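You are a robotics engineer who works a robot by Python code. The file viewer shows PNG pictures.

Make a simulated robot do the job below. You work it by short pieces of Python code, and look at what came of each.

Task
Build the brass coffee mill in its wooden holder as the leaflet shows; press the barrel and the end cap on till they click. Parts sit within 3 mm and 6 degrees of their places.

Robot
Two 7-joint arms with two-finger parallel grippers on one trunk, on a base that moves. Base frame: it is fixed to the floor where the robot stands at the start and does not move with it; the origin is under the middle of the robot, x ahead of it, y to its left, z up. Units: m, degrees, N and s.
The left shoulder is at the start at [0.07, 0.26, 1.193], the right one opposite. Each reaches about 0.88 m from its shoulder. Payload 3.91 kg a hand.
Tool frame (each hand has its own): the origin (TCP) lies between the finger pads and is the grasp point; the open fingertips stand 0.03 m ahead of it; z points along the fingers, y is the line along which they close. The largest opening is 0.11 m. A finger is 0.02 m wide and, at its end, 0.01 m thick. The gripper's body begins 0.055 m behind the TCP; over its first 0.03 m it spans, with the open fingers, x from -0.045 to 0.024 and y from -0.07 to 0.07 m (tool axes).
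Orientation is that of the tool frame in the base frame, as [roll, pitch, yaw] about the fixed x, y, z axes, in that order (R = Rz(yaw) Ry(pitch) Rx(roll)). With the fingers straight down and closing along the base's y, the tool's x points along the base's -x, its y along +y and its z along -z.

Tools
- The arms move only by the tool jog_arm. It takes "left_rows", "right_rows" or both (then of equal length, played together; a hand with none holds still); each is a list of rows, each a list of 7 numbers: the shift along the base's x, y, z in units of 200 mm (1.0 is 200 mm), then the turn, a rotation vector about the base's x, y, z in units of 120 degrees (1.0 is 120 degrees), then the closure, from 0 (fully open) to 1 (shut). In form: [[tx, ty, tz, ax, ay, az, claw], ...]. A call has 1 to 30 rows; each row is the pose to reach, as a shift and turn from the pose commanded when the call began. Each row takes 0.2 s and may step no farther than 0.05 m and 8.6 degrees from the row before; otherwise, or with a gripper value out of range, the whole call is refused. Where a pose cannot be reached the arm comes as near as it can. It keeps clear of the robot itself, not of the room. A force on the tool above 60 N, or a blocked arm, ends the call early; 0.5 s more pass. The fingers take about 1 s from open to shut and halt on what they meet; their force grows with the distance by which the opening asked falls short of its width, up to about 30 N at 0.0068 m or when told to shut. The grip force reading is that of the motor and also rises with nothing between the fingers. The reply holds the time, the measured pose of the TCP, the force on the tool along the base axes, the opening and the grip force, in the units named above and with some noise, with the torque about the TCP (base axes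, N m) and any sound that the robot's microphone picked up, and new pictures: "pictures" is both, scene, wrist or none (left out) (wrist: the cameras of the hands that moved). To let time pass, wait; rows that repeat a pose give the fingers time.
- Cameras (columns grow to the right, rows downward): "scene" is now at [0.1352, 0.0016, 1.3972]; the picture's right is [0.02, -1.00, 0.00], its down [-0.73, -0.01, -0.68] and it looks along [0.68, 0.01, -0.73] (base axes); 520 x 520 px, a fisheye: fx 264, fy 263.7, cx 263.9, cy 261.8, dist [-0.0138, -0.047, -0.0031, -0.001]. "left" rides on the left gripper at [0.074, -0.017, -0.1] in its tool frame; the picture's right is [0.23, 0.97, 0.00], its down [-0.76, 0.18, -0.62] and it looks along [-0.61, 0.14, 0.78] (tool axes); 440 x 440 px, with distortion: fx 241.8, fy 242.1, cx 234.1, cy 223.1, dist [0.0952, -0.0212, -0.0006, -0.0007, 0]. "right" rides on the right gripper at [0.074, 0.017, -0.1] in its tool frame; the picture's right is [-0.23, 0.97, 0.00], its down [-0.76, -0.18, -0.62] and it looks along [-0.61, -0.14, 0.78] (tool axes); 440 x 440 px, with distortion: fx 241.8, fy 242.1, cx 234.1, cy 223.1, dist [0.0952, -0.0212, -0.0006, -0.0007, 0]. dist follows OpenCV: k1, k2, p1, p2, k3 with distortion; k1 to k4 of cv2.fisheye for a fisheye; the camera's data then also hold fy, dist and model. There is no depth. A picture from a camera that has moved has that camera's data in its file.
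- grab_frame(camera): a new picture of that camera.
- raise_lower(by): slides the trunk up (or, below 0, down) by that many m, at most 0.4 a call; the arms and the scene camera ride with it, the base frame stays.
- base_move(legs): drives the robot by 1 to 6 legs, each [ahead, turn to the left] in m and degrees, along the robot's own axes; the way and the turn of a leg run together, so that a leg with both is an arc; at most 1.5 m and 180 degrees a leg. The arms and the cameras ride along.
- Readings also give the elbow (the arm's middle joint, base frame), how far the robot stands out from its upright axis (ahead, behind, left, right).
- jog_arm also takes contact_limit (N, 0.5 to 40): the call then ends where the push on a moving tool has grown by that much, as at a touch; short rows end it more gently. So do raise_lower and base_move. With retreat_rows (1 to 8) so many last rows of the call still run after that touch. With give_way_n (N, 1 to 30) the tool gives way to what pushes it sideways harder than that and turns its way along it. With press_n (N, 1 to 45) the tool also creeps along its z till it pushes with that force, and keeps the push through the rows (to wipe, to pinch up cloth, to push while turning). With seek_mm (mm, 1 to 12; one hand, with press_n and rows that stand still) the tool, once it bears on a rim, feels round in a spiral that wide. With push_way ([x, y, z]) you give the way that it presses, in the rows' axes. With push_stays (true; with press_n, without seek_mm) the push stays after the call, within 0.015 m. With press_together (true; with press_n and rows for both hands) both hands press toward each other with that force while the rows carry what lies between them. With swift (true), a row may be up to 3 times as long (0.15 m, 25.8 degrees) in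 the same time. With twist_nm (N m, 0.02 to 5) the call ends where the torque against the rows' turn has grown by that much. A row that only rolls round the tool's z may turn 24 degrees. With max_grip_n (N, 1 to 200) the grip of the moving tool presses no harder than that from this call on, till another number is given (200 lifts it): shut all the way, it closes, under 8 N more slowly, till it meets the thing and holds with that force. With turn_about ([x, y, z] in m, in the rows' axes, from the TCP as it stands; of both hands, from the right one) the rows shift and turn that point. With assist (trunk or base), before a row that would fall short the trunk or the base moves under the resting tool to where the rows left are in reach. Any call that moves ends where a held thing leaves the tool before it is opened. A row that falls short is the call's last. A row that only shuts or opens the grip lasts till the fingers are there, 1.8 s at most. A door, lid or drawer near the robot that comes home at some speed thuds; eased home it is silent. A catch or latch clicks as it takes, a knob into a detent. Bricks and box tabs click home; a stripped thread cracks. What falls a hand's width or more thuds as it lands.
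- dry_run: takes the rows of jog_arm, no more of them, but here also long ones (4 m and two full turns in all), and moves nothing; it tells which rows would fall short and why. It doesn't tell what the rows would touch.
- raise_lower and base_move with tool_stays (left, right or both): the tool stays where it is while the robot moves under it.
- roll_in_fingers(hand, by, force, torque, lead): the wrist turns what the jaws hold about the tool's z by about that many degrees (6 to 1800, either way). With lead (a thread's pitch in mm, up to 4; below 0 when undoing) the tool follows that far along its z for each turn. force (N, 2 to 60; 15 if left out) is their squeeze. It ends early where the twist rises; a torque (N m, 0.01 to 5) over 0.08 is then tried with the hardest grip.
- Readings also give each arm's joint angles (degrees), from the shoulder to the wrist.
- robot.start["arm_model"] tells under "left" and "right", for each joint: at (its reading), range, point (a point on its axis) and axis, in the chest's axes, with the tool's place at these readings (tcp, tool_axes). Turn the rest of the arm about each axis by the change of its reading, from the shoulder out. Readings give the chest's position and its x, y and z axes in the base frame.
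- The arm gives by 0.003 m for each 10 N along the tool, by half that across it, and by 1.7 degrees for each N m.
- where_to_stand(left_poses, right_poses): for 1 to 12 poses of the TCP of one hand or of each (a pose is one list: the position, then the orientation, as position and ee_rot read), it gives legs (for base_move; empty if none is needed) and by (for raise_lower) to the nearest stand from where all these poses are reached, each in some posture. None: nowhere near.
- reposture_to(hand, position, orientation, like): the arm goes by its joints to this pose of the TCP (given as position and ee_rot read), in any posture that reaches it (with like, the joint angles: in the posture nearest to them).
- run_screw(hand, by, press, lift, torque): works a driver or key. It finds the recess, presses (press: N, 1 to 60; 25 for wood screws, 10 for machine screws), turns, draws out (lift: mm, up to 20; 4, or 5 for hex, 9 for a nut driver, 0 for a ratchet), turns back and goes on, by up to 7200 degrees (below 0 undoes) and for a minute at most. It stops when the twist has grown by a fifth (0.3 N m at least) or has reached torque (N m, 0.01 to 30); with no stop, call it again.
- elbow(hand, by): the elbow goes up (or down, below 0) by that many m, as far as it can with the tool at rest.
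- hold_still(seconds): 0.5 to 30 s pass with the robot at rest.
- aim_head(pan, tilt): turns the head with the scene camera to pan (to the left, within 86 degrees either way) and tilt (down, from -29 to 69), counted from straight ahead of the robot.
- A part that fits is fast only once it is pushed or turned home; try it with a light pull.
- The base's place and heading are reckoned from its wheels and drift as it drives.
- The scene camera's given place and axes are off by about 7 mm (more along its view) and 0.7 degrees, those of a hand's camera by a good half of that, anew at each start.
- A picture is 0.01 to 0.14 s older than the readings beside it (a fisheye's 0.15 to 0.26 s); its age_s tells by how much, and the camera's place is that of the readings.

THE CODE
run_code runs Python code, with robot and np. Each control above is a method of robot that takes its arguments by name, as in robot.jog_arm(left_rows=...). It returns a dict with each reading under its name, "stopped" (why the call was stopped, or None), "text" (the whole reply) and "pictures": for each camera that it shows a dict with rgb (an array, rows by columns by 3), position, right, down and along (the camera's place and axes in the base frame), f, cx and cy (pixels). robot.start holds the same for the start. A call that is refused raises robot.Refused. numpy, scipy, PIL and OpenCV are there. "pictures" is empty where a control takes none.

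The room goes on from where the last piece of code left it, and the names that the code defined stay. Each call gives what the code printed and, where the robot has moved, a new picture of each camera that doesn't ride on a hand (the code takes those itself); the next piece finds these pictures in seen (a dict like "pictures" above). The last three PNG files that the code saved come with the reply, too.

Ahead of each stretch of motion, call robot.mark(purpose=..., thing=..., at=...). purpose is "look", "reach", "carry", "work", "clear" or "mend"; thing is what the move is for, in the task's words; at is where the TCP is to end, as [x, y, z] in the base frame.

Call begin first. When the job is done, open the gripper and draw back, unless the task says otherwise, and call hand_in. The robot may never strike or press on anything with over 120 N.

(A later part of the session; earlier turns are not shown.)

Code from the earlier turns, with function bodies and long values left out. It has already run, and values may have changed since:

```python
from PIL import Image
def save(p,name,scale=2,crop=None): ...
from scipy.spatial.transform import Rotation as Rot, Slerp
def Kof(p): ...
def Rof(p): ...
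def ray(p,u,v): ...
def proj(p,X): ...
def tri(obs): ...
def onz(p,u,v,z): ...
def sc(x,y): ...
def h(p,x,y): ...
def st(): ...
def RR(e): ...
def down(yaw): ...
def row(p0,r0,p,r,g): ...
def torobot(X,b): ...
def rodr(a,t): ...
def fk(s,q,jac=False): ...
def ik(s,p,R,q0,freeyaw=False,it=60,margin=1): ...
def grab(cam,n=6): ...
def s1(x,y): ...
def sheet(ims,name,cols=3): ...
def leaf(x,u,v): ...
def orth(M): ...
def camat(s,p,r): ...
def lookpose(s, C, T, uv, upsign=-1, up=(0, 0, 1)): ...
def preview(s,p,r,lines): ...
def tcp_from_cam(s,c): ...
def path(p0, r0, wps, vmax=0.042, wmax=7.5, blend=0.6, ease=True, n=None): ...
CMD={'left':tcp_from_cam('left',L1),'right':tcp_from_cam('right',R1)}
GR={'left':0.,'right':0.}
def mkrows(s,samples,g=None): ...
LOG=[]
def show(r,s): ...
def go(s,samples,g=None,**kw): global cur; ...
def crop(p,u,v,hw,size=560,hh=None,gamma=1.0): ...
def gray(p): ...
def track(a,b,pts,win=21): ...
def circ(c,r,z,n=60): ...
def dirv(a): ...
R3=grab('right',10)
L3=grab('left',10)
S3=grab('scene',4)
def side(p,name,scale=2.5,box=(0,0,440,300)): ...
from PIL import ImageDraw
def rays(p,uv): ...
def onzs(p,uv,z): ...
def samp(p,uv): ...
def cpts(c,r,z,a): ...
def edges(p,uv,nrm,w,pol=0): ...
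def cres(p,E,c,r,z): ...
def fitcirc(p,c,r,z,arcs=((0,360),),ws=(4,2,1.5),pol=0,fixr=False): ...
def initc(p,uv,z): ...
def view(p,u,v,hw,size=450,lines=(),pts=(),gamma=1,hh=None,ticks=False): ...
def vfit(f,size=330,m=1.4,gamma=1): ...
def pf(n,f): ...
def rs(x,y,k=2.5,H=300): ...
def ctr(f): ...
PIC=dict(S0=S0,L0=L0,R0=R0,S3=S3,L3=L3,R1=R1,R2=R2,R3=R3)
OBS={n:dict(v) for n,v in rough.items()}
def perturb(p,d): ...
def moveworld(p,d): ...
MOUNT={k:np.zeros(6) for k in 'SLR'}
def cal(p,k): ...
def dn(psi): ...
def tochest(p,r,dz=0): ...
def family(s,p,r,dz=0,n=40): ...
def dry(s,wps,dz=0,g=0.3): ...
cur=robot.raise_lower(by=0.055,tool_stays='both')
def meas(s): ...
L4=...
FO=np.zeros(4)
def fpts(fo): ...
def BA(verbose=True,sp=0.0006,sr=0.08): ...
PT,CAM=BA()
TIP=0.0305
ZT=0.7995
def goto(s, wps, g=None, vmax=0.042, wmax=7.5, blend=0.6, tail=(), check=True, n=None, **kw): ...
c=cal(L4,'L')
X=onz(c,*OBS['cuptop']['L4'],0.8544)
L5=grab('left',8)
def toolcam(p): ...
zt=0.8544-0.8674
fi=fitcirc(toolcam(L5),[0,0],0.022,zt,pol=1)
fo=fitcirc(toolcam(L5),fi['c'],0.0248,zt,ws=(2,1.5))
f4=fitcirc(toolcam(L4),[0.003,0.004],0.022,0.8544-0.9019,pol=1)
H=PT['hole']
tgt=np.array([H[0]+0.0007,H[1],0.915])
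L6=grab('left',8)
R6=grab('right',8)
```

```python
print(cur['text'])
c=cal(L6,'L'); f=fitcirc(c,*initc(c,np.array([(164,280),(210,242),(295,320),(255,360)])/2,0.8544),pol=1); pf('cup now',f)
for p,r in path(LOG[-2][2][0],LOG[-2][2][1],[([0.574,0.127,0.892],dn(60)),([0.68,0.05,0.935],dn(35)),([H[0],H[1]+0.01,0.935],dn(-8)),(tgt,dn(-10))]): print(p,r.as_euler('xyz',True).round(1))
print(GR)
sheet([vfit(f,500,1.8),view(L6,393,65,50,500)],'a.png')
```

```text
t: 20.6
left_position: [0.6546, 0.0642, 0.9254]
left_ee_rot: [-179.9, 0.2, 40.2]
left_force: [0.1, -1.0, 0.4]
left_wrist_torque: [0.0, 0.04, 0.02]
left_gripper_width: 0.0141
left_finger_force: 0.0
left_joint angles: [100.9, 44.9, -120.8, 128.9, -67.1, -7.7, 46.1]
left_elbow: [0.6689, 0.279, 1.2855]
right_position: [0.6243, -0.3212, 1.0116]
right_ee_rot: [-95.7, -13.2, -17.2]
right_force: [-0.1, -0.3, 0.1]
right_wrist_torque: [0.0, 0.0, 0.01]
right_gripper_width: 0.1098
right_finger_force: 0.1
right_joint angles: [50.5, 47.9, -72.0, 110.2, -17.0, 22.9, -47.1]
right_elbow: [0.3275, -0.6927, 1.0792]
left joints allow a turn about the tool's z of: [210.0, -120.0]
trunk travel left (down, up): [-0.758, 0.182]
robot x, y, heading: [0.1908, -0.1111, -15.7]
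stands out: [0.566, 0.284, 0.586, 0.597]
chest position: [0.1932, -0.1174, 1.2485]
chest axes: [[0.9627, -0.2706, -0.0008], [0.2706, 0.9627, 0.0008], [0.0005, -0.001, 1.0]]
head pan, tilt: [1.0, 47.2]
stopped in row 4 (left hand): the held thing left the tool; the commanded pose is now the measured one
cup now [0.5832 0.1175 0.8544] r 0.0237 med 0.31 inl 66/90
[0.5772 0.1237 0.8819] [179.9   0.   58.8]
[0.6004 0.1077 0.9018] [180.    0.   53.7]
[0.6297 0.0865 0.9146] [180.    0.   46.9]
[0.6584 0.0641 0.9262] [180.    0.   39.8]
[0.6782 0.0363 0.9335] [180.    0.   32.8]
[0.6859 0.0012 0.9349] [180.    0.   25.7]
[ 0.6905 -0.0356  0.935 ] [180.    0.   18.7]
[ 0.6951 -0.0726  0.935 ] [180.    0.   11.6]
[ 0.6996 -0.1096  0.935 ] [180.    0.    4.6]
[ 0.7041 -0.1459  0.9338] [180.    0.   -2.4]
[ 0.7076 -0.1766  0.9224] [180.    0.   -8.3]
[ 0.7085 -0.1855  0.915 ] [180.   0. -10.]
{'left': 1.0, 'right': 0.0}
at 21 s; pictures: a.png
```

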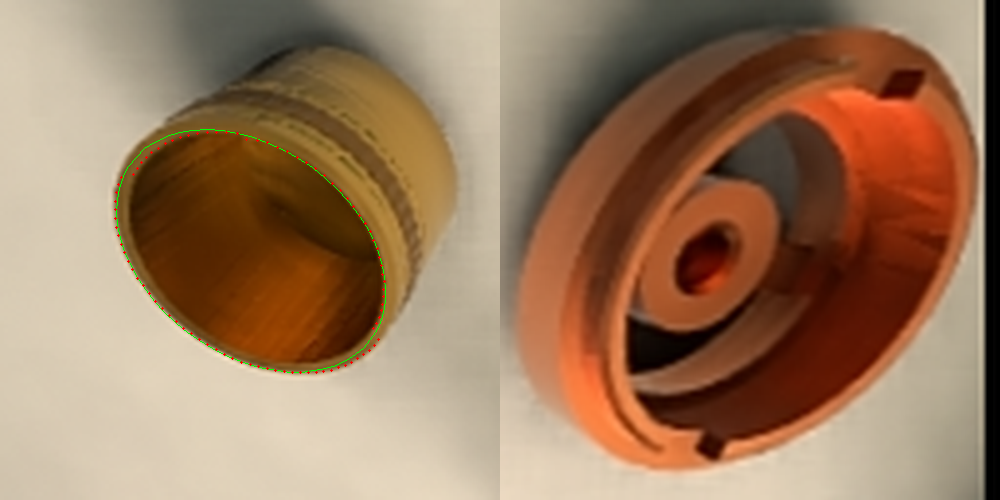

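```python
fo=fitcirc(c,f['c']+[0.0005,0.0008,0],0.0249,0.8544,ws=(1.5,1.5,1.2)); pf('outer',fo)
fi=fitcirc(c,fo['c'],0.0222,0.8544,ws=(1.2,1.2),pol=1); pf('inner',fi)
print(proj(c,[PT['ear1'],PT['bl']]))
cr=cal(R6,'R')
sheet([vfit(fo,400),vfit(fi,400),view(cr,*proj(cr,fo['c']-[0,0,.025])[0],25,400,[circ(fo['c'],.025,z) for z in(ZT,.8544)]),view(L6,341,241,10,400,pts=proj(c,[PT['ear1']]),ticks=True),view(L6,403,163,10,400,pts=proj(c,[PT['bl']]),ticks=True),view(L5,230,190,60,400,gamma=.7)],'a.png')
```

```text
outer [0.5846 0.1175 0.8544] r 0.0249 med 0.10 inl 87/90
inner [0.5846 0.1175 0.8544] r 0.0225 med 0.08 inl 89/90
[[341.881  241.4595]
 [404.1002 163.5496]]
at 21 s; pictures: a.png
```

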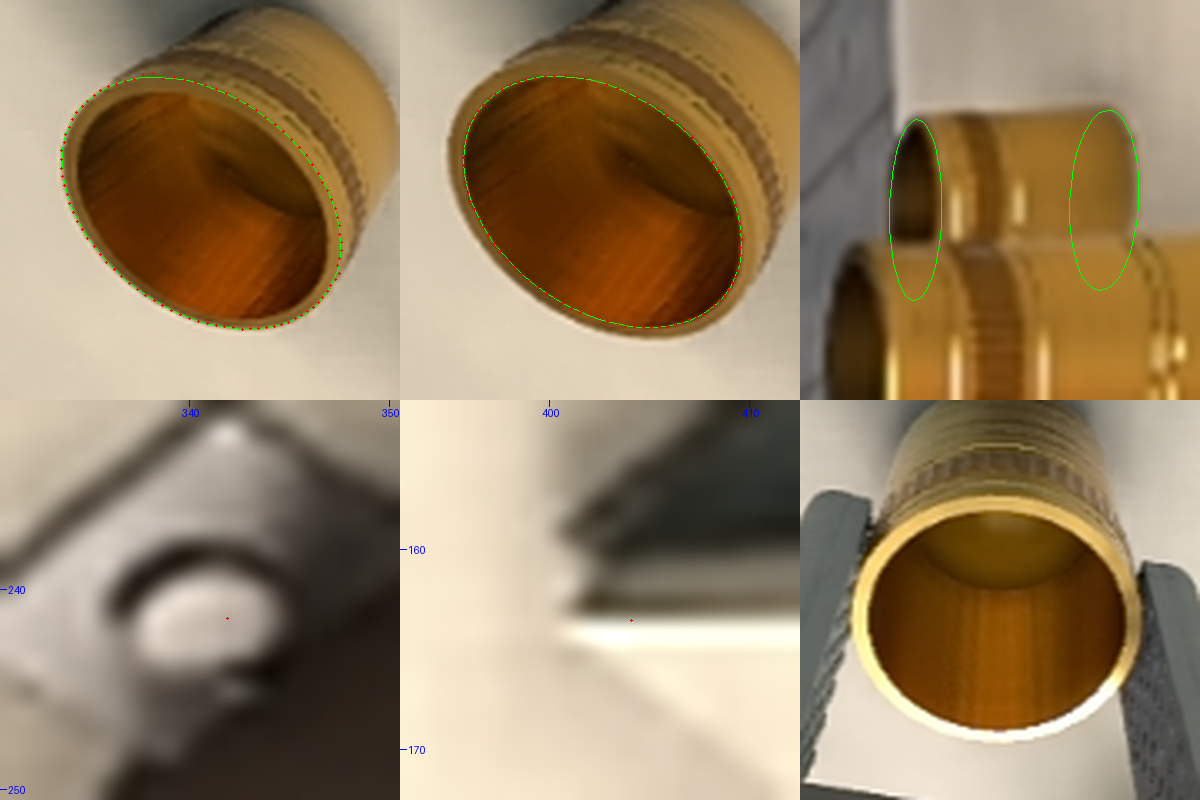

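```python
PIC['L6']=L6; OBS['ear1']['L6']=(340.9,241.2); OBS['bl']['L6']=(400.3,163.4)
X=fo['c'].copy()
tgt=np.array([X[0],X[1],0.8544-0.0205+TIP])
robot.mark(purpose='mend',thing='brass cup',at=list(tgt))
goto('left',[([X[0]+.005,X[1]-.003,0.91],dn(40)),([X[0],X[1],0.895],dn(40))],g=0.3,vmax=0.03)
L7=grab('left',6); c=cal(L7,'L'); f=fitcirc(c,X,0.0222,0.8544,pol=1); pf('cup',f)
assert abs(f['r']-0.0223)<0.0007 and np.linalg.norm(f['c']-X)<0.004 and cur['left_gripper_width']>0.07
tgt[:2]=f['c'][:2]
goto('left',[(tgt,dn(40))],vmax=0.015,tail=[1.0])
L8=grab('left',6); m0=meas('left')[0]; pf('in hand',fitcirc(toolcam(L8),[0,0],0.022,0.8544-m0[2],pol=1))
goto('left',[(m0+[0,0,0.016],dn(40))],vmax=0.008)
L9=grab('left',6); pf('in hand',fitcirc(toolcam(L9),[0,0],0.022,0.8544-m0[2],pol=1))
R9=grab('right',4)
sheet([view(L8,230,190,80,400),view(L9,230,190,80,400),view(R9,290,170,40,400).transpose(Image.ROTATE_270)],'a.png')
```

```text
t 22.1 stopped: None | pos [0.5859, 0.1181, 0.8925] rot [-179.9, 0.2, 40.1] F [0.6, 0.4, -0.7] T [-0.03, 0.02, 0.0] w 0.0767 gf 0.1 q [94.5, 53.1, -124.1, 140.3, -67.2, -20.9, 47.9]
    left joints allow a turn about the tool's z of : [220.0, -120.0]
    tcp(cam) [0.5847 0.1179 0.8937] err mm [ 0.1079  0.371  -1.3292] deg [0.01 0.35 0.17]
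cup [0.585  0.1171 0.8544] r 0.0222 med 0.09 inl 83/85
t 24.2 stopped: None | pos [0.5857, 0.1158, 0.8643] rot [179.8, -0.2, 39.7] F [-0.3, 0.4, 0.3] T [0.0, 0.0, 0.05] w 0.0494 gf 29.3 q [90.2, 52.1, -125.8, 136.8, -63.7, -25.3, 44.1]
    left joints allow a turn about the tool's z of : [210.0, -120.0]
    tcp(cam) [0.584  0.1183 0.8652] err mm [-1.0101  1.2163  0.8231] deg [-0.18 -0.08 -0.25]
in hand [ 0.0007 -0.0003 -0.0108] r 0.0223 med 0.10 inl 85/86
t 25.2 stopped: None | pos [0.5852, 0.1158, 0.8804] rot [-179.8, -0.6, 40.2] F [0.0, 0.5, -2.3] T [0.01, 0.02, 0.0] w 0.0494 gf 29.5 q [92.8, 51.6, -125.4, 139.0, -65.9, -23.4, 47.7]
    left joints allow a turn about the tool's z of : [220.0, -120.0]
    tcp(cam) [0.5843 0.1165 0.8808] err mm [ 0.2758 -1.7692 -0.3917] deg [ 0.42 -0.28  0.15]
in hand [ 0.0006 -0.0004 -0.0108] r 0.0223 med 0.10 inl 86/87
at 25 s; pictures: scene, a.png
```

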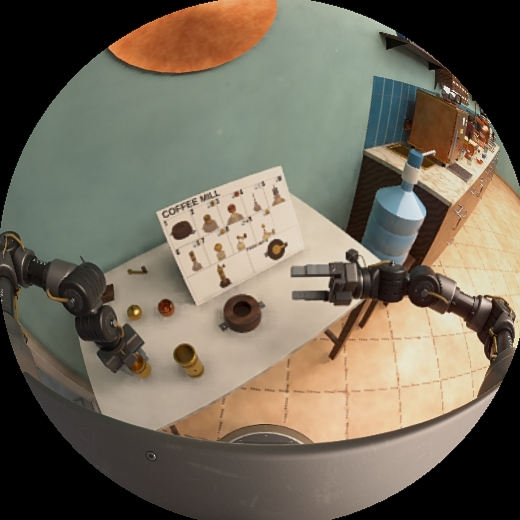

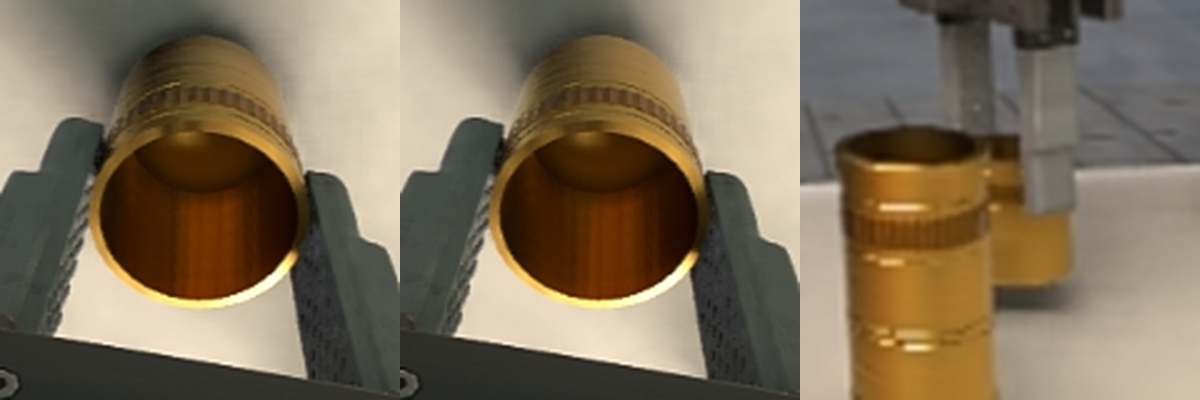

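```python
PT,CAM=BA(False); H=PT['hole']; print(H)
tgt=np.array([H[0]-0.0005,H[1]+0.0004,0.912])
robot.mark(purpose='carry',thing='brass cup',at=[H[0],H[1],0.874])
goto('left',[([0.675,0.045,0.92],dn(25)),([H[0],H[1]+0.01,0.925],dn(-8)),(tgt,dn(-10))],vmax=0.028)
L10=grab('left',8);R10=grab('right',8); save(L10,'l.png'); side(R10,'r.png',4,(180,0,440,200))
pf('in hand',fitcirc(toolcam(L10),[0,0],0.022,-0.0108,pol=1))
```

```text
[ 0.7074 -0.1855  0.8375]
t 28.7 stopped: None | pos [0.7075, -0.1836, 0.9088] rot [179.6, 0.0, -10.2] F [0.4, 0.4, -2.8] T [0.02, 0.0, 0.01] w 0.0494 gf 29.9 q [95.2, 6.8, -116.1, 91.0, -64.1, 4.7, -0.3]
    left joints allow a turn about the tool's z of : [180.0, -180.0]
    tcp(cam) [ 0.7067 -0.1839  0.9089] err mm [-0.1697  1.2005 -3.1312] deg [-0.3   0.04  0.01]
in hand [-0.0011 -0.0002 -0.0108] r 0.0237 med 0.35 inl 57/86
at 29 s; pictures: scene, l.png, r.png
```

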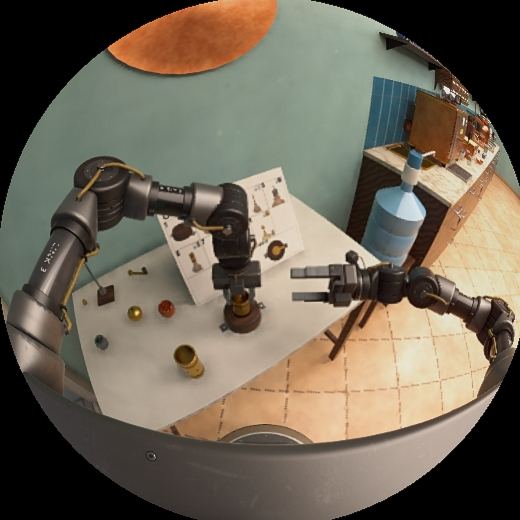

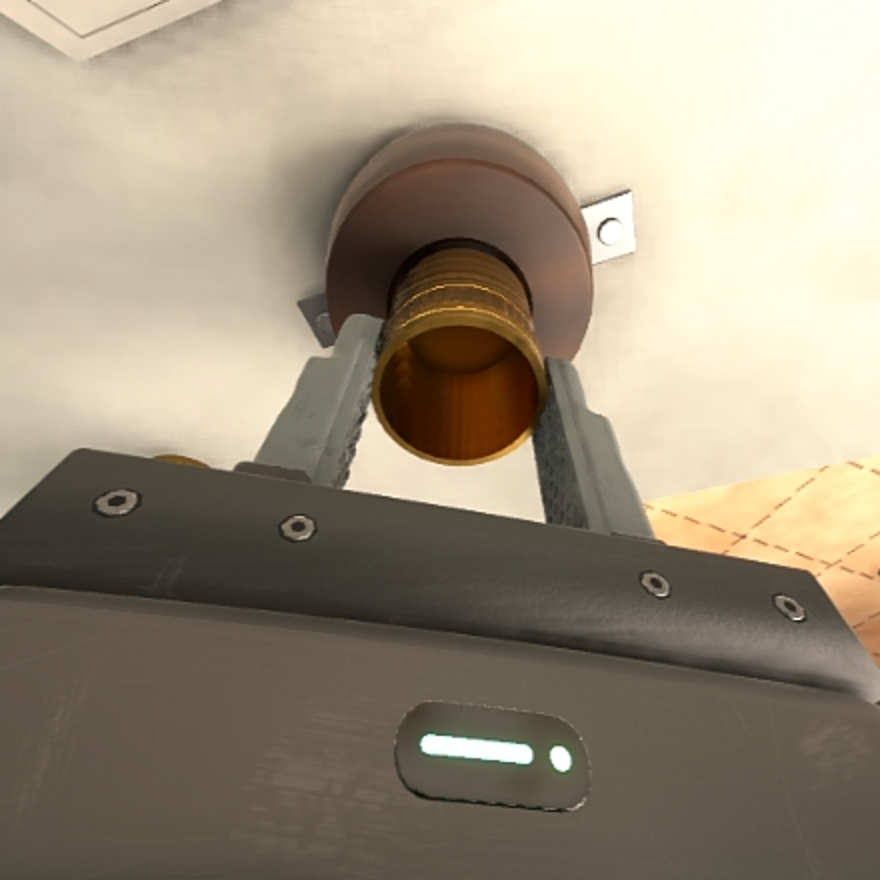

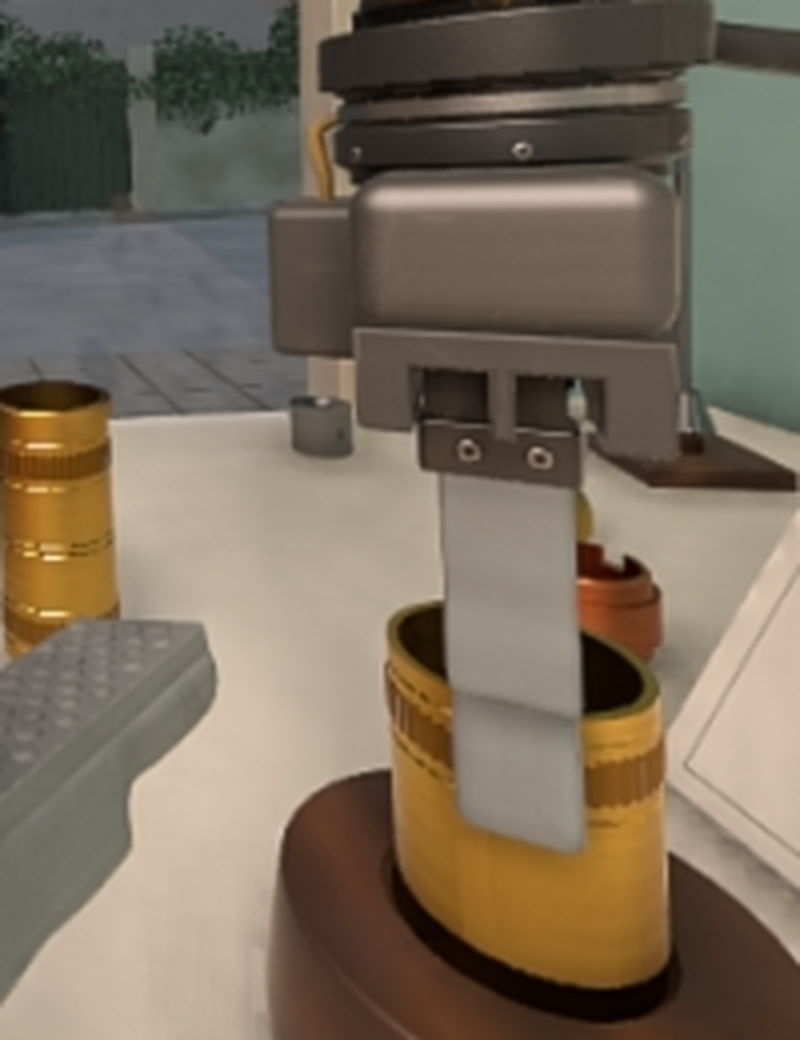

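```python
c=cal(L10,'L'); cr=cal(R10,'R'); m=meas('left')
fh=fitcirc(c,H,0.0275,0.839,arcs=[(-95,75)],pol=1,ws=(3,2,1.5)); pf('hole L',fh)
ft=fitcirc(c,H,0.0545,0.838,arcs=[(-60,40),(-130,-95),(80,100)],ws=(3,2,1.5)); pf('top L',ft)
fc=fitcirc(c,m[0],0.0223,m[0][2]-0.0108,pol=1,ws=(1.2,1.2)); pf('cup L',fc)
gh=fitcirc(cr,H,0.0258,0.8375,arcs=[(-190,-20)],pol=1,ws=(3,2,1.5)); pf('hole R',gh)
gb=fitcirc(cr,m[0],0.025,m[0][2]-0.0657,arcs=[(-180,-20)],pol=-1,ws=(3,2,1.5)); pf('cup bottom R',gb)
gt=fitcirc(cr,m[0],0.0223,m[0][2]-0.0108,arcs=[(-60,25),(125,220)],pol=1,ws=(3,2,1.5)); pf('cup top R',gt)
sheet([vfit(f,400) for f in (fh,ft,fc,gh,gb,gt)]+[view(L10,304,115,10,400,pts=proj(c,[PT['ear2']]),ticks=True),view(L10,40,30,10,400,pts=proj(c,[PT['bl']]),ticks=True),view(L10,162,160,12,400,pts=proj(c,[PT['ear1']]),ticks=True,gamma=.6)],'a.png')
```

```text
hole L [ 0.7063 -0.1837  0.839 ] r 0.0274 med 0.08 inl 40/43
top L [ 0.7055 -0.1849  0.838 ] r 0.0547 med 0.47 inl 25/39
cup L [ 0.7069 -0.1844  0.8981] r 0.0225 med 0.08 inl 87/89
hole R [ 0.7092 -0.1841  0.8375] r 0.0260 med 0.21 inl 41/43
cup bottom R [ 0.7104 -0.1826  0.8432] r 0.0253 med 0.09 inl 40/40
cup top R [ 0.7093 -0.182   0.8981] r 0.0240 med 0.12 inl 44/46
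at 29 s; pictures: a.png
```

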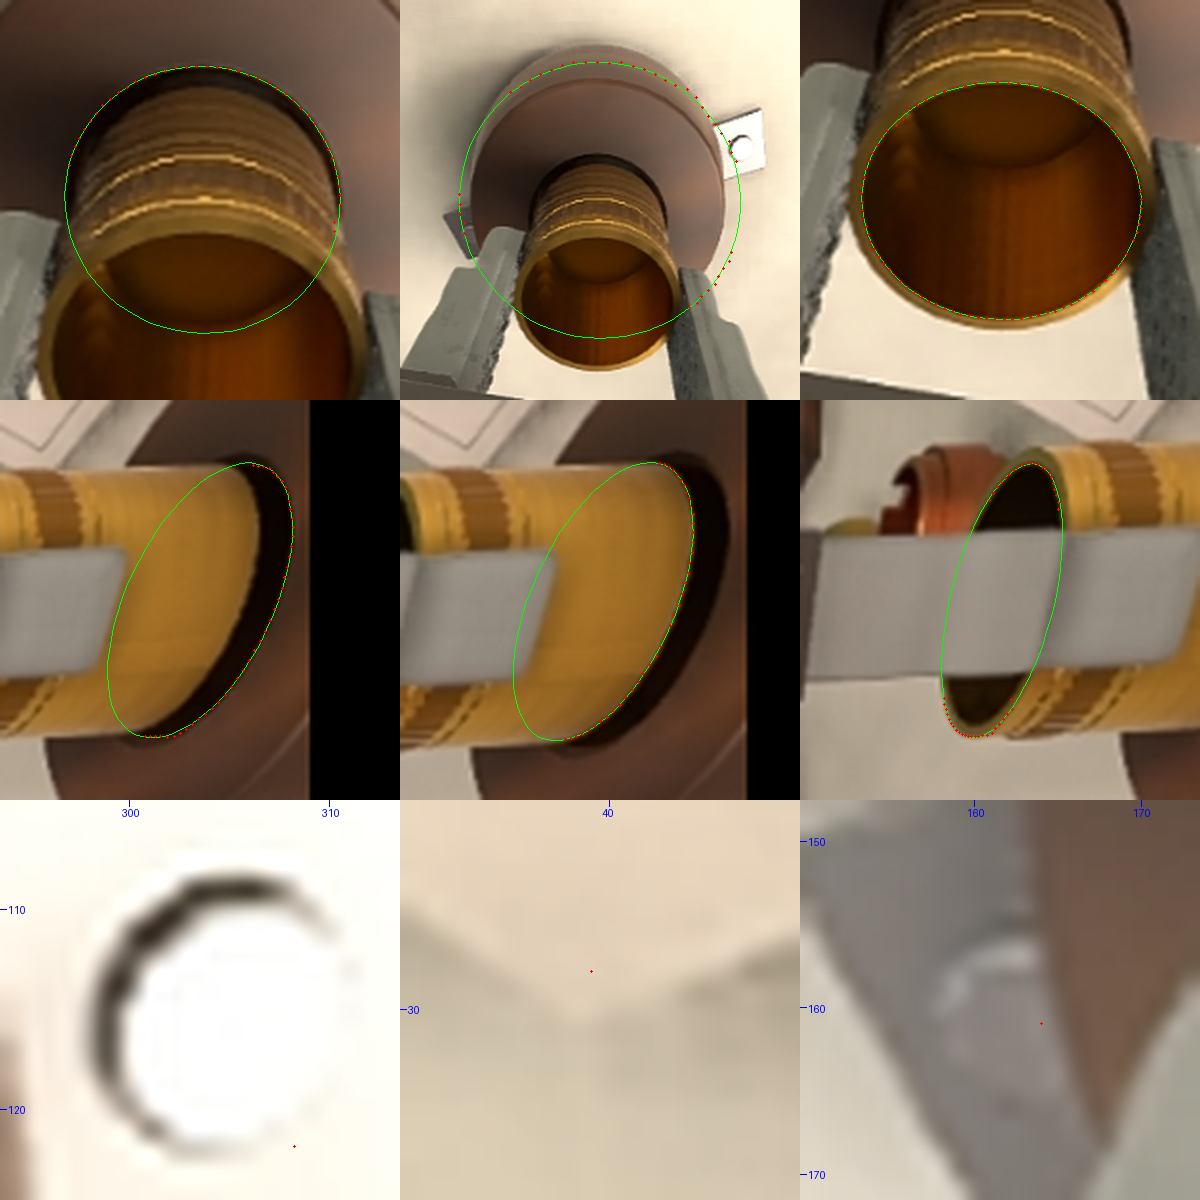

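```python
PIC['L10']=L10; OBS['ear2']['L10']=(305.3,116.3); OBS['bl']['L10']=(39.0,31.0); OBS['ear1']['L10']=(163.0,161.3)
def lower(s,dxy,zs,r=None,k=1,g=None,**kw):
    p,r0=CMD[s]=meas(s); r=r or r0; sl=Slerp([0,1],Rot.concatenate([r0,r]))
    sm=[(np.r_[p[:2]+np.array(dxy)*min(1,(i+1)/k),z],sl(min(1,(i+1)/k))) for i,z in enumerate(zs)]
    return go(s,sm,g,**kw)
zs=np.r_[0.9075,0.905,0.902,np.arange(0.898,0.879,-0.0045),np.arange(0.878,0.867,-0.0015)]
lower('left',(-0.0008,0.0007),zs,dn(-10),contact_limit=6)
R11=grab('right',6); side(R11,'r.png',4,(240,0,440,160))
```

```text
t 32.0 stopped: stopped in row 14 (left hand): the force on the tool changed by as much as was asked; the commanded pose now lies on the row's line, as far along as the tool got | pos [0.7074, -0.185, 0.8755] rot [-179.9, 0.1, -10.1] F [-0.8, 0.1, -2.1] T [0.02, -0.01, 0.05] w 0.0494 gf 29.7 q [91.7, 5.8, -117.7, 88.2, -62.7, 2.5, -1.8]
    left joints allow a turn about the tool's z of : [180.0, -180.0]
    stopped in row 14 (left hand) : the force on the tool changed by as much as was asked; the commanded pose now lies on the row's line, as far along as the tool got
    tcp(cam) [ 0.7065 -0.1839  0.8766] err mm [ 0.6326 -0.694   9.0912] deg [ 0.06  0.07 -0.05]
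at 32 s; pictures: scene, r.png
```

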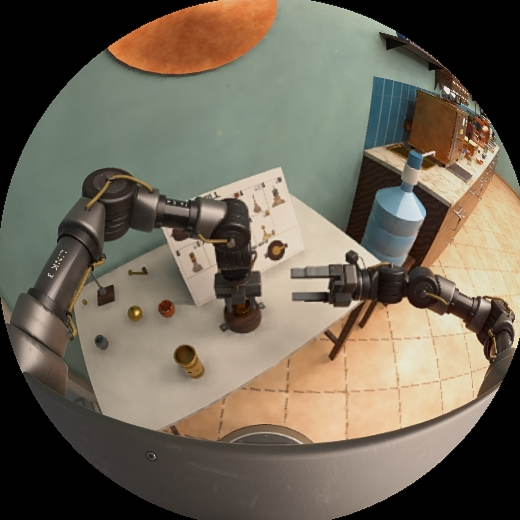

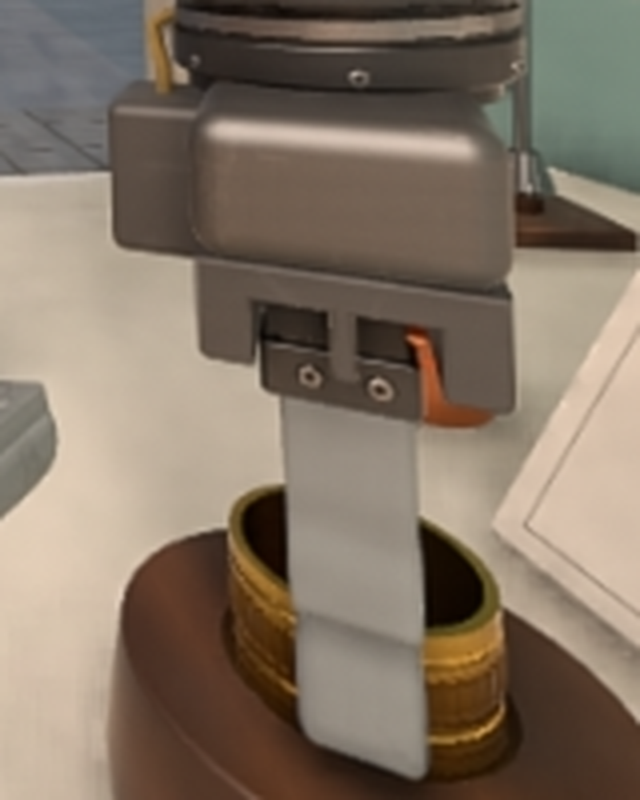

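```python
PT,CAM=BA()
e=PT['ear2']-PT['ear1']; EAR=np.degrees(np.arctan2(e[1],e[0])); print('ear axis',EAR,(PT['ear1']+PT['ear2'])/2)
sheet([view(L6,393,65,48,660,ticks=True),view(L3,220,114,22,660,ticks=True),view(R3,330,53,24,660,ticks=True),view(S3,160,297,14,660,ticks=True)],'a.png',2)
```

```text
S [ 5.7  2.3 -5.9] [-0.52 -0.59  0.08] sd [2.  2.4 1.7] [0.18 0.16 0.13]
L [ 3.7  3.7 -4.3] [ 0.06 -0.14 -0.39] sd [0.6 0.9 0.8] [0.14 0.11 0.07]
R [-1.9 -0.1  1. ] [-0.13  0.08 -0.11] sd [1.2 1.1 1.1] [0.12 0.15 0.13]
base [-0.0015  0.0016 -0.0096] FO [ 0.754   0.22   -2.1072 -0.3869] fres [-0.3 -0.1  0.  -0.   0.2  0.1  0.1 -0.2  0.3  0.2  0.2  0.3 -0.3 -0.1 -0.4 -0.1] cost 36.599605202400774
{'L0': 1.0, 'L10': 1.6, 'L3': 0.5, 'L4': 0.3, 'L6': 0.7, 'R0': 0.5, 'R1': 1.1, 'R2': 1.1, 'R3': 1.4, 'S0': 0.5, 'S3': 0.4}
ear1 [ 0.6837 -0.1242  0.8042] sd [0.5 0.5 0.9] {'S3': 0.3, 'L3': 0.3, 'R1': 0.2, 'R0': 0.4, 'S0': 0.3, 'L6': 0.4, 'L10': 0.3}
ear2 [ 0.729  -0.2449  0.803 ] sd [0.6 0.6 1.3] {'S3': 0.4, 'R1': 0.2, 'L10': 0.1}
bl [ 0.7676 -0.0575  0.8046] sd [0.5 0.5 0.9] {'S3': 0.1, 'L3': 0.9, 'R1': 0.3, 'R3': 0.1, 'L0': 0.1, 'R0': 0.7, 'S0': 0.3, 'L6': 0.4, 'L10': 0.2}
above [ 0.8994 -0.3397  0.8432] sd [1.3 0.9 1.6] {'S3': 0.3, 'L3': 0.4, 'R1': 0.2, 'R2': 0.2}
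tip [0.8821 0.2726 0.9986] sd [1.1 1.2 1.4] {'S3': 0.4, 'L3': 0.2, 'R3': 0.4, 'S0': 0.5}
domehole [0.7809 0.1461 0.8366] sd [0.7 0.7 1.1] {'S3': 0.5, 'L3': 0.0, 'R3': 0.2, 'L0': 0.1}
burrtop [0.6912 0.2644 0.8332] sd [0.7 0.8 1.3] {'S3': 0.1, 'L3': 0.1, 'R3': 0.1, 'L0': 0.3, 'S0': 0.4}
tBL [0.9319 0.4553 0.7979] sd [2.8 3.4 3.9] {'S3': 0.2, 'L3': 0.0, 'S0': 0.2}
hole [ 0.7071 -0.185   0.8376] sd [0.5 0.6 0.9] {'L3': 0.0, 'R3': 0.1, 'S3': 0.1, 'R0': 0.3, 'S0': 0.0}
cuptop [0.5698 0.1266 0.8544] sd [0.6 0.7 1.1] {'L0': 0.1, 'S3': 0.4, 'S0': 0.1, 'R3': 0.4, 'L4': 0.0}
bartop [ 0.5721 -0.0284  0.909 ] sd [0.7 0.8 1. ] {'R0': 0.5, 'S3': 0.5, 'S0': 0.4, 'R3': 0.2}
ear axis -69.45546586315673 [ 0.7064 -0.1845  0.8036]
at 32 s; pictures: a.png
```

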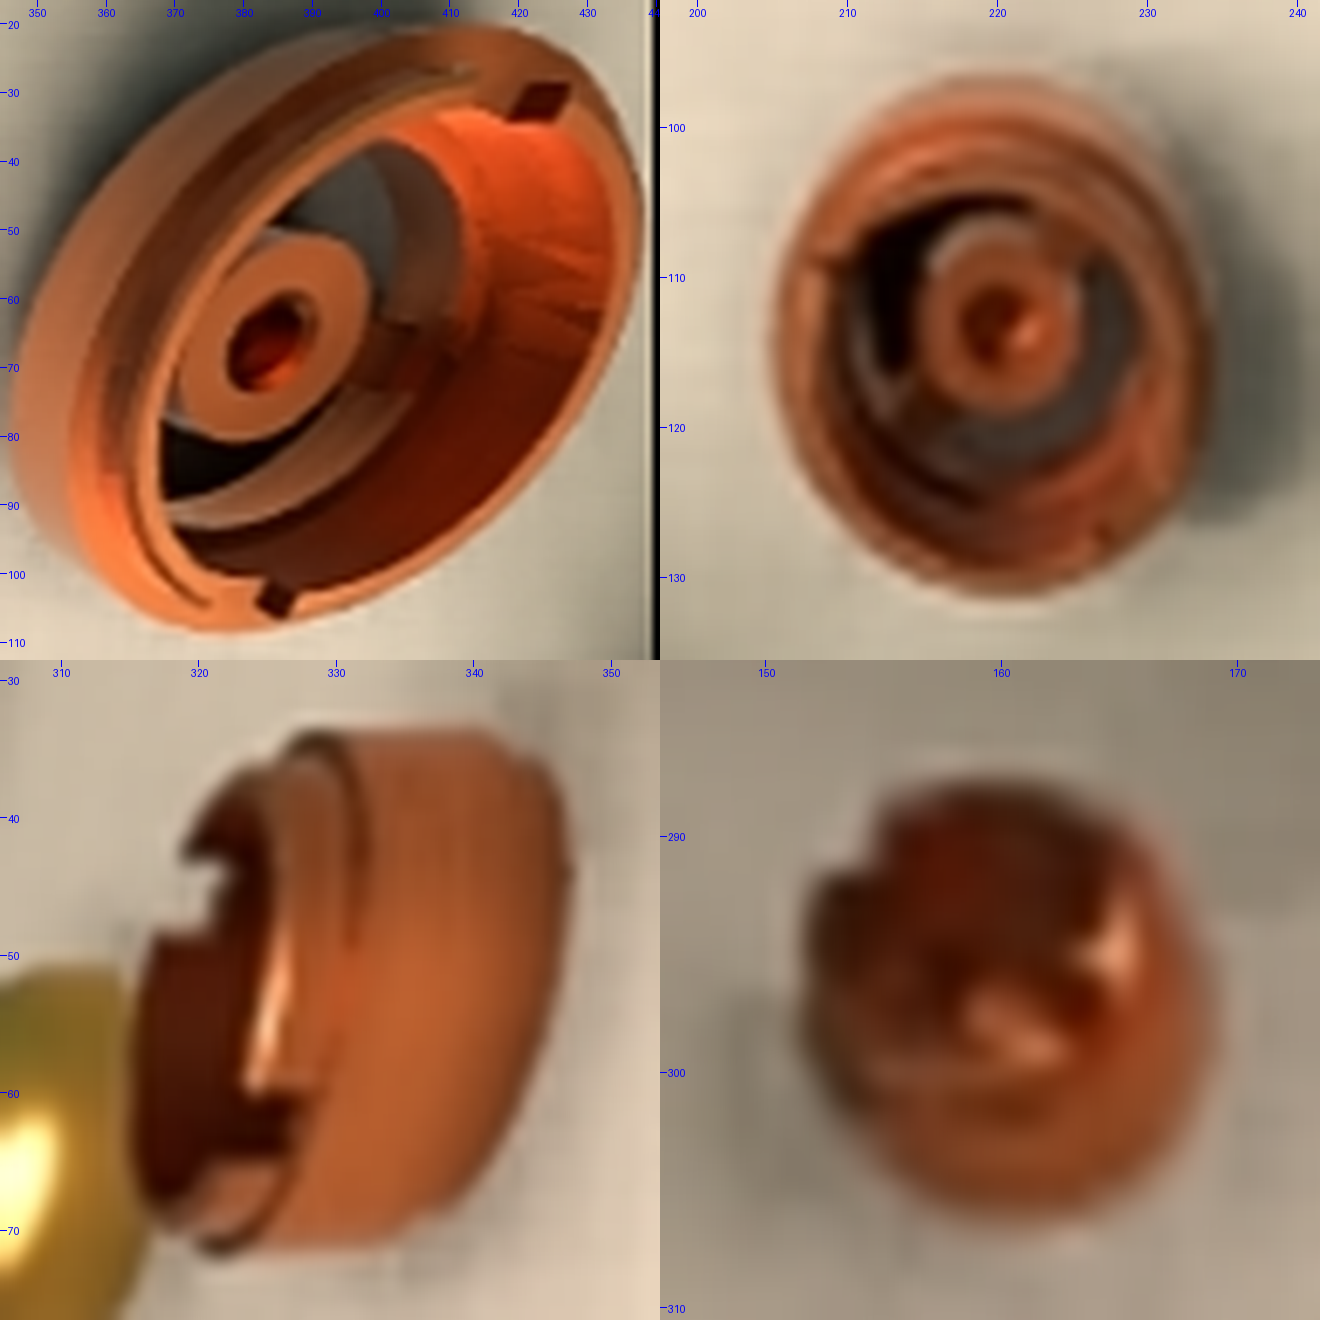

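```python
X,e=tri([(CAM['L6'],384.3,65.8),(CAM['L3'],220.1,112.9)]); print('bearing top',X,e)
f=fitcirc(CAM['L6'],X,0.0195,0.832,pol=0,ws=(3,1.5,1.2)); pf('rim L6',f)
g=fitcirc(CAM['R3'],X,0.021,0.832,pol=1,ws=(2,1.5,1.2)); pf('rim R3',g)
print(tri([ctr(f),ctr(g)]))
def zat(p,u,v,c,r=0):
    o,d=ray(p,u,v); t=((np.array(c)[:2]-o[:2])@d[:2])/(d[:2]@d[:2])+r/np.linalg.norm(d[:2]); return (o+t*d)
for n,uv,r in [('top far',(314.8,55),.021),('top near',(325.3,52),-.021),('shoulder near',(331,51),-.025),('bottom near',(346,51),-.0215)]: print(n,zat(CAM['R3'],*uv,X,r))
print('side',[zat(CAM['R3'],*uv,X) for uv in [(328.5,33.8),(341,33.6),(321.7,71.6),(334,71.2),(344,36),(337,68.8)]])
a=onz(CAM['L6'],425.5,31.5,0.832);b=onz(CAM['L6'],386.5,104.5,0.832);print(a,b,np.degrees(np.arctan2(*(a-b)[1::-1])))
sheet([vfit(f,500),vfit(g,500,1.8)],'a.png')
```

```text
bearing top [0.7743 0.0371 0.8117] [array([-0.6,  0.5]), array([0.1, 0.2])]
rim L6 [0.7751 0.0362 0.832 ] r 0.0195 med 0.10 inl 82/90
rim R3 [0.7761 0.0415 0.832 ] r 0.0200 med 0.10 inl 80/88
(array([0.7748, 0.0369, 0.8337]), [array([ 0.4, -0.2]), array([0. , 0.2])])
top far [0.7781 0.0578 0.8341]
top near [0.7716 0.0162 0.8335]
shoulder near [0.7716 0.0121 0.8263]
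bottom near [0.7717 0.0156 0.8006]
side [array([0.7981, 0.0301, 0.8257]), array([0.7978, 0.0302, 0.8054]), array([0.7509, 0.0415, 0.8255]), array([0.7507, 0.0416, 0.804 ]), array([0.7949, 0.0312, 0.7995]), array([0.7539, 0.0411, 0.7995])]
[0.7922 0.0481 0.832 ] [0.7632 0.0196 0.832 ] 44.47662990128611
at 32 s; pictures: a.png
```

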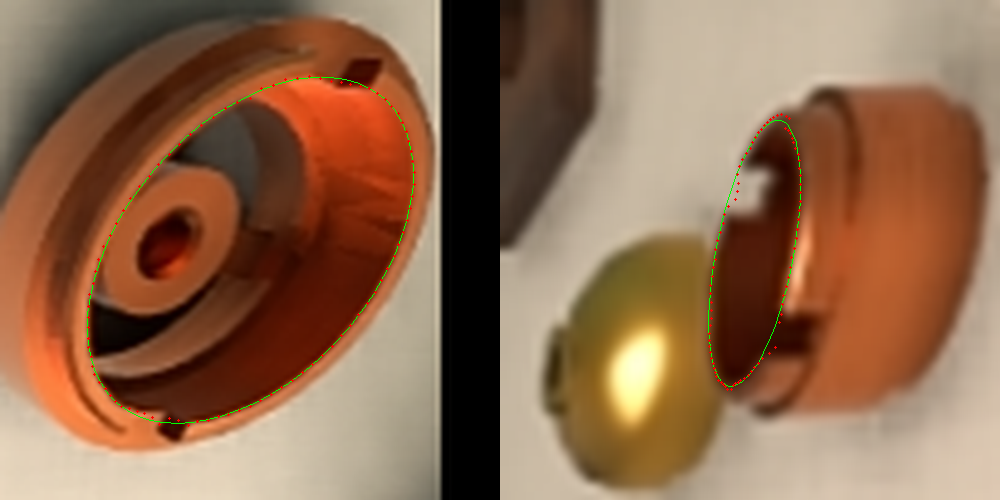

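```python
TIP=0.0315+FO[2]
def leave(s,gopen,wps,thing,g=None,**kw):
    CMD[s]=meas(s); p,r=CMD[s]; sm=path(p,r,wps,**kw); sm=[(p,r)]+sm
    gs=[gopen]*len(sm) if g is None else [g(i) for i in range(len(sm))]
    txt=robot.dry_run(**{s+'_rows':mkrows(s,sm,gs)})['text']
    if not txt.startswith('every'): raise Exception(txt)
    return sm,gs
def pr(sm):
    for p,r in sm: print('  ',p,r.as_euler('xyz',True).round(1))
CAR=np.array([0.7748,0.0369,0.8337])
p,r=meas('left')
robot.mark(purpose='clear',thing='brass cup',at=list(p+[0,0,0.035]))
CMD['left']=(p,r); go('left',[(p,r),(p+[0,0,0.012],r),(p+[0,0,0.035],r)],0.33)
L11=grab('left',8); R11=grab('right',8)
robot.mark(purpose='reach',thing='copper carrier',at=[CAR[0],CAR[1],0.838])
goto('left',[([0.715,-0.03,0.925],dn(65)),([CAR[0]-0.005,CAR[1],0.895],dn(104)),([CAR[0],CAR[1],0.875],dn(104))])
L12=grab('left',8); save(L12,'l.png'); save(L11,'a.png',2,(100,0,400,260))
```

```text
t 33.6 stopped: None | pos [0.7066, -0.1857, 0.9105] rot [-179.9, 0.1, -10.1] F [-0.2, -0.3, 0.0] T [0.01, -0.03, -0.03] w 0.0733 gf 0.1 q [95.1, 6.6, -115.4, 90.8, -65.2, 4.7, -0.3]
    left joints allow a turn about the tool's z of : [180.0, -180.0]
    tcp(cam) [ 0.7073 -0.1844  0.9117] err mm [ 0.7093 -0.5224  0.0901] deg [ 0.06 -0.    0.02]
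t 37.4 stopped: None | pos [0.7738, 0.038, 0.8742] rot [-179.7, 0.0, 103.9] F [0.7, 0.9, 0.7] T [-0.03, -0.04, 0.0] w 0.0733 gf 0.0 q [87.9, 38.7, -110.2, 95.4, -68.7, -3.4, 85.9]
    left joints allow a turn about the tool's z of : [270.0, -90.0]
    tcp(cam) [0.7744 0.0382 0.8746] err mm [-0.3535  1.343  -0.4044] deg [-0.17  0.17 -0.13]
at 37 s; pictures: scene, l.png, a.png
```

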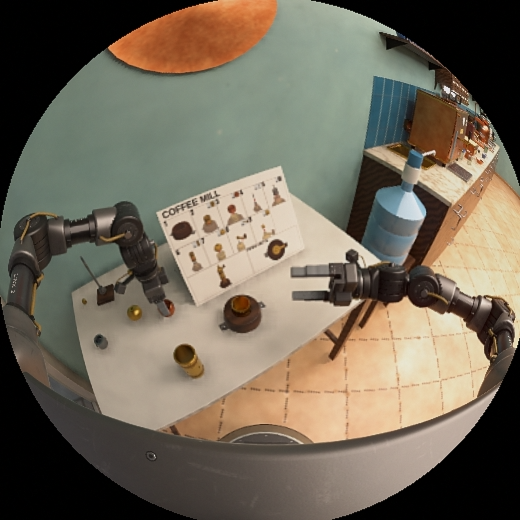

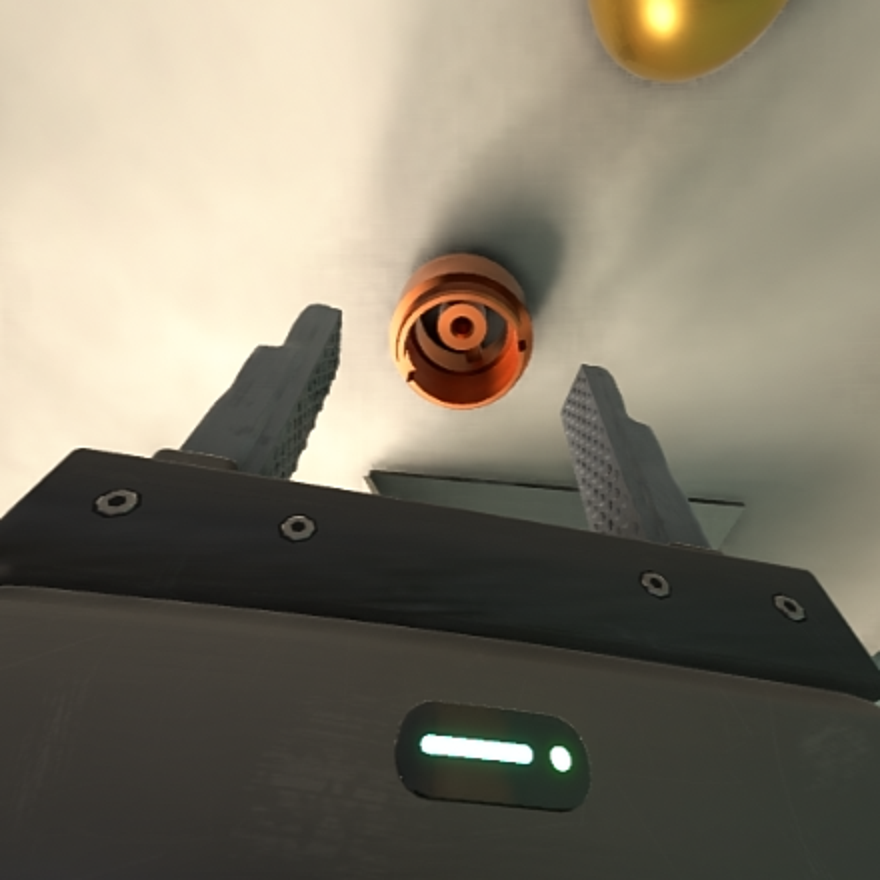

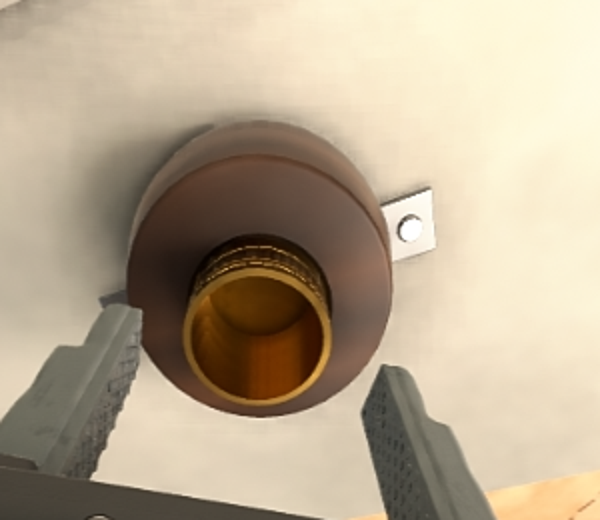

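```python
R12=grab('right',8)
c=cal(L12,'L'); f=fitcirc(c,CAR,0.0193,CAR[2],ws=(2.5,1.5,1.2)); pf('carrier rim',f)
fb=fitcirc(c,CAR,0.0092,0.8115,ws=(2.5,1.5,1.2),pol=-1); pf('bearing',fb)
c11=cal(L11,'L'); fc=fitcirc(c11,[0.7065,-0.1845],0.0223,0.8655,pol=1,ws=(1.5,1.2,1.2)); pf('cup L',fc)
cr=cal(R12,'R'); gc=fitcirc(cr,[0.7085,-0.1845],0.0223,0.8655,pol=1,ws=(2,1.2,1.2)); pf('cup R',gc)
print(tri([ctr(fc),ctr(gc)]))
def ortho(p,c,z,hw,size=500,gamma=1,ang=0):
    s=np.linspace(-hw,hw,size); A,Bq=np.meshgrid(s,-s); X=np.array([c[0],c[1],z])+A.ravel()[:,None]*dirv(ang)+Bq.ravel()[:,None]*dirv(ang+90)
    v=np.clip(samp(p,proj(p,X).reshape(size,size,2)),0,255); return Image.fromarray((255*(v/255)**gamma).astype(np.uint8))
def cross(im):
    d=ImageDraw.Draw(im);w=im.width; d.line((0,w/2-.5,w,w/2-.5),fill=(0,255,0));d.line((w/2-.5,0,w/2-.5,w),fill=(0,255,0));return im
sheet([vfit(f,440),vfit(fb,440),vfit(fc,440),vfit(gc,440),cross(ortho(c,f['c'],CAR[2],0.028,440,ang=44.5))],'a.png')
```

```text
carrier rim [0.7758 0.0367 0.8337] r 0.0192 med 0.10 inl 87/90
bearing [0.7757 0.0365 0.8115] r 0.0091 med 0.10 inl 90/90
cup L [ 0.7071 -0.1836  0.8655] r 0.0226 med 0.09 inl 87/89
cup R [ 0.7081 -0.1819  0.8655] r 0.0240 med 0.23 inl 75/90
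(array([ 0.7078, -0.1836,  0.8666]), [array([ 0.1, -0.1]), array([-0.1,  0.1])])
at 37 s; pictures: a.png
```

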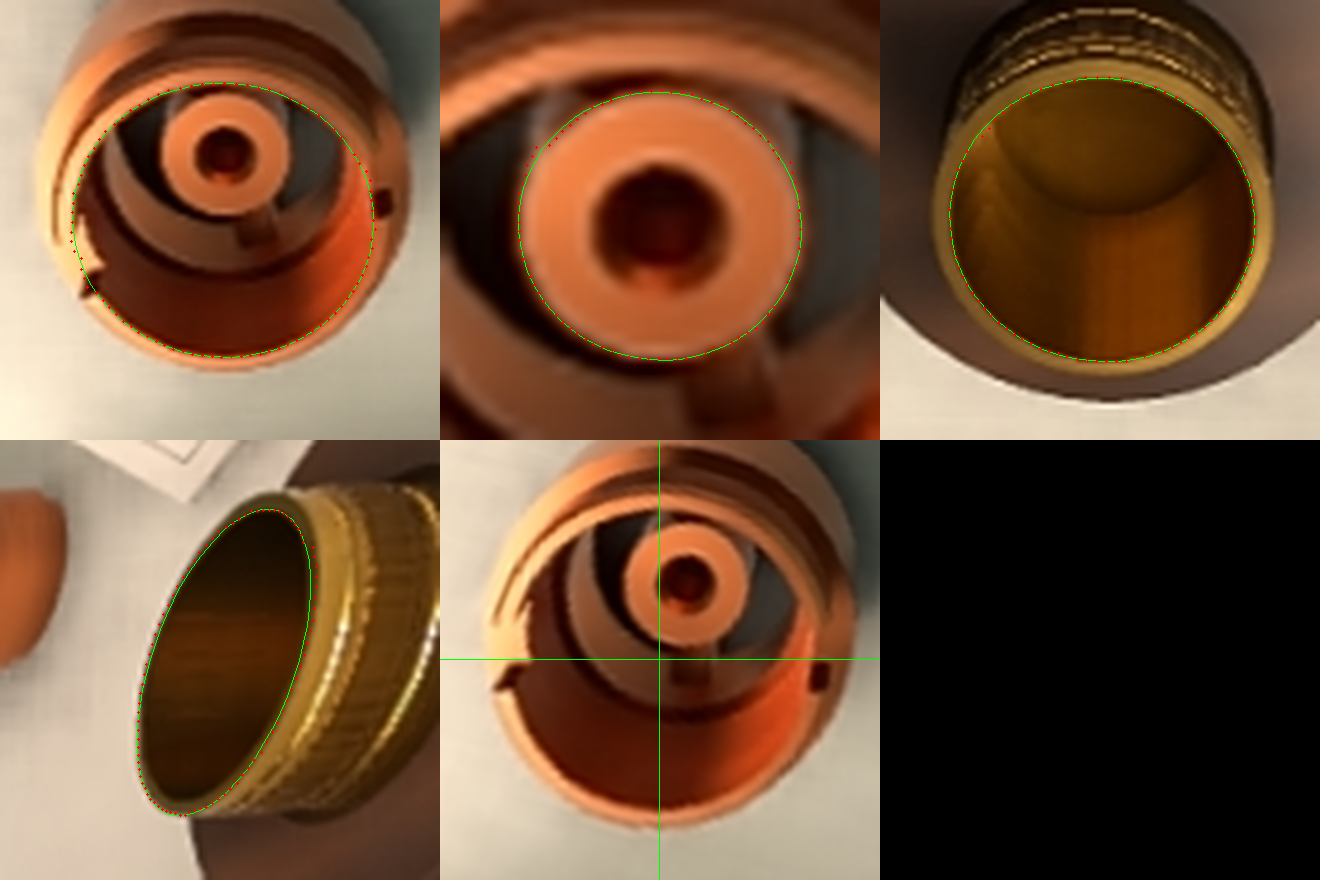

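```python
CUP=np.array([0.7073,-0.1838,0.866])
tgt=np.r_[f['c'][:2],0.838]
robot.mark(purpose='reach',thing='copper carrier',at=list(tgt))
goto('left',[(tgt,dn(104))],vmax=0.015,tail=[1.0])
L13=grab('left',6); m0=meas('left')[0]; zc=CAR[2]-m0[2]; fi=fitcirc(toolcam(L13),[0,0],0.0192,zc,ws=(2.5,1.5,1.2)); pf('in hand',fi)
assert 0.045<cur['left_gripper_width']<0.051
off=Rot.from_euler('z',-10,degrees=True).apply(fi['c'])
hov=np.r_[CUP[:2]-off[:2],CUP[2]+(m0[2]-ZT)+0.007]
robot.mark(purpose='carry',thing='copper carrier',at=list(hov-[0,0,0.013]))
goto('left',[(m0+[0,0,0.03],dn(104)),([0.74,0.0,0.92],dn(75)),([0.705,-0.10,0.935],dn(25)),(hov+[0,0,0.012],dn(-10)),(hov,dn(-10))],vmax=0.025)
L14=grab('left',8);R14=grab('right',8); save(L14,'l.png',3,(110,40,350,260)); side(R14,'r.png',5,(260,0,440,160))
pf('in hand',fitcirc(toolcam(L14),fi['c'],0.0192,zc,ws=(1.5,1.2)))
```

```text
t 39.6 stopped: None | pos [0.7755, 0.0355, 0.8374] rot [179.5, 0.0, 104.2] F [-0.9, 0.0, 0.2] T [0.01, -0.01, 0.01] w 0.0499 gf 30.2 q [83.7, 37.1, -110.8, 91.6, -65.6, -6.0, 84.1]
    left joints allow a turn about the tool's z of : [260.0, -90.0]
    tcp(cam) [0.776  0.0356 0.8384] err mm [ 0.1781 -1.0743  0.42  ] deg [ 0.19 -0.24  0.15]
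in hand [ 0.0014 -0.0006 -0.0047] r 0.0192 med 0.12 inl 83/90
t 43.9 stopped: None | pos [0.7058, -0.1841, 0.912] rot [-179.7, -0.1, -10.0] F [0.0, 0.2, -2.6] T [0.01, -0.03, 0.01] w 0.0499 gf 29.8 q [95.3, 7.1, -114.7, 91.6, -66.0, 4.5, 0.0]
    left joints allow a turn about the tool's z of : [180.0, -170.0]
    tcp(cam) [ 0.7055 -0.182   0.912 ] err mm [-0.505   0.9131  0.0335] deg [ 0.27 -0.1  -0.06]
in hand [ 0.0014 -0.0006 -0.0047] r 0.0192 med 0.12 inl 82/90
at 44 s; pictures: scene, l.png, r.png
```

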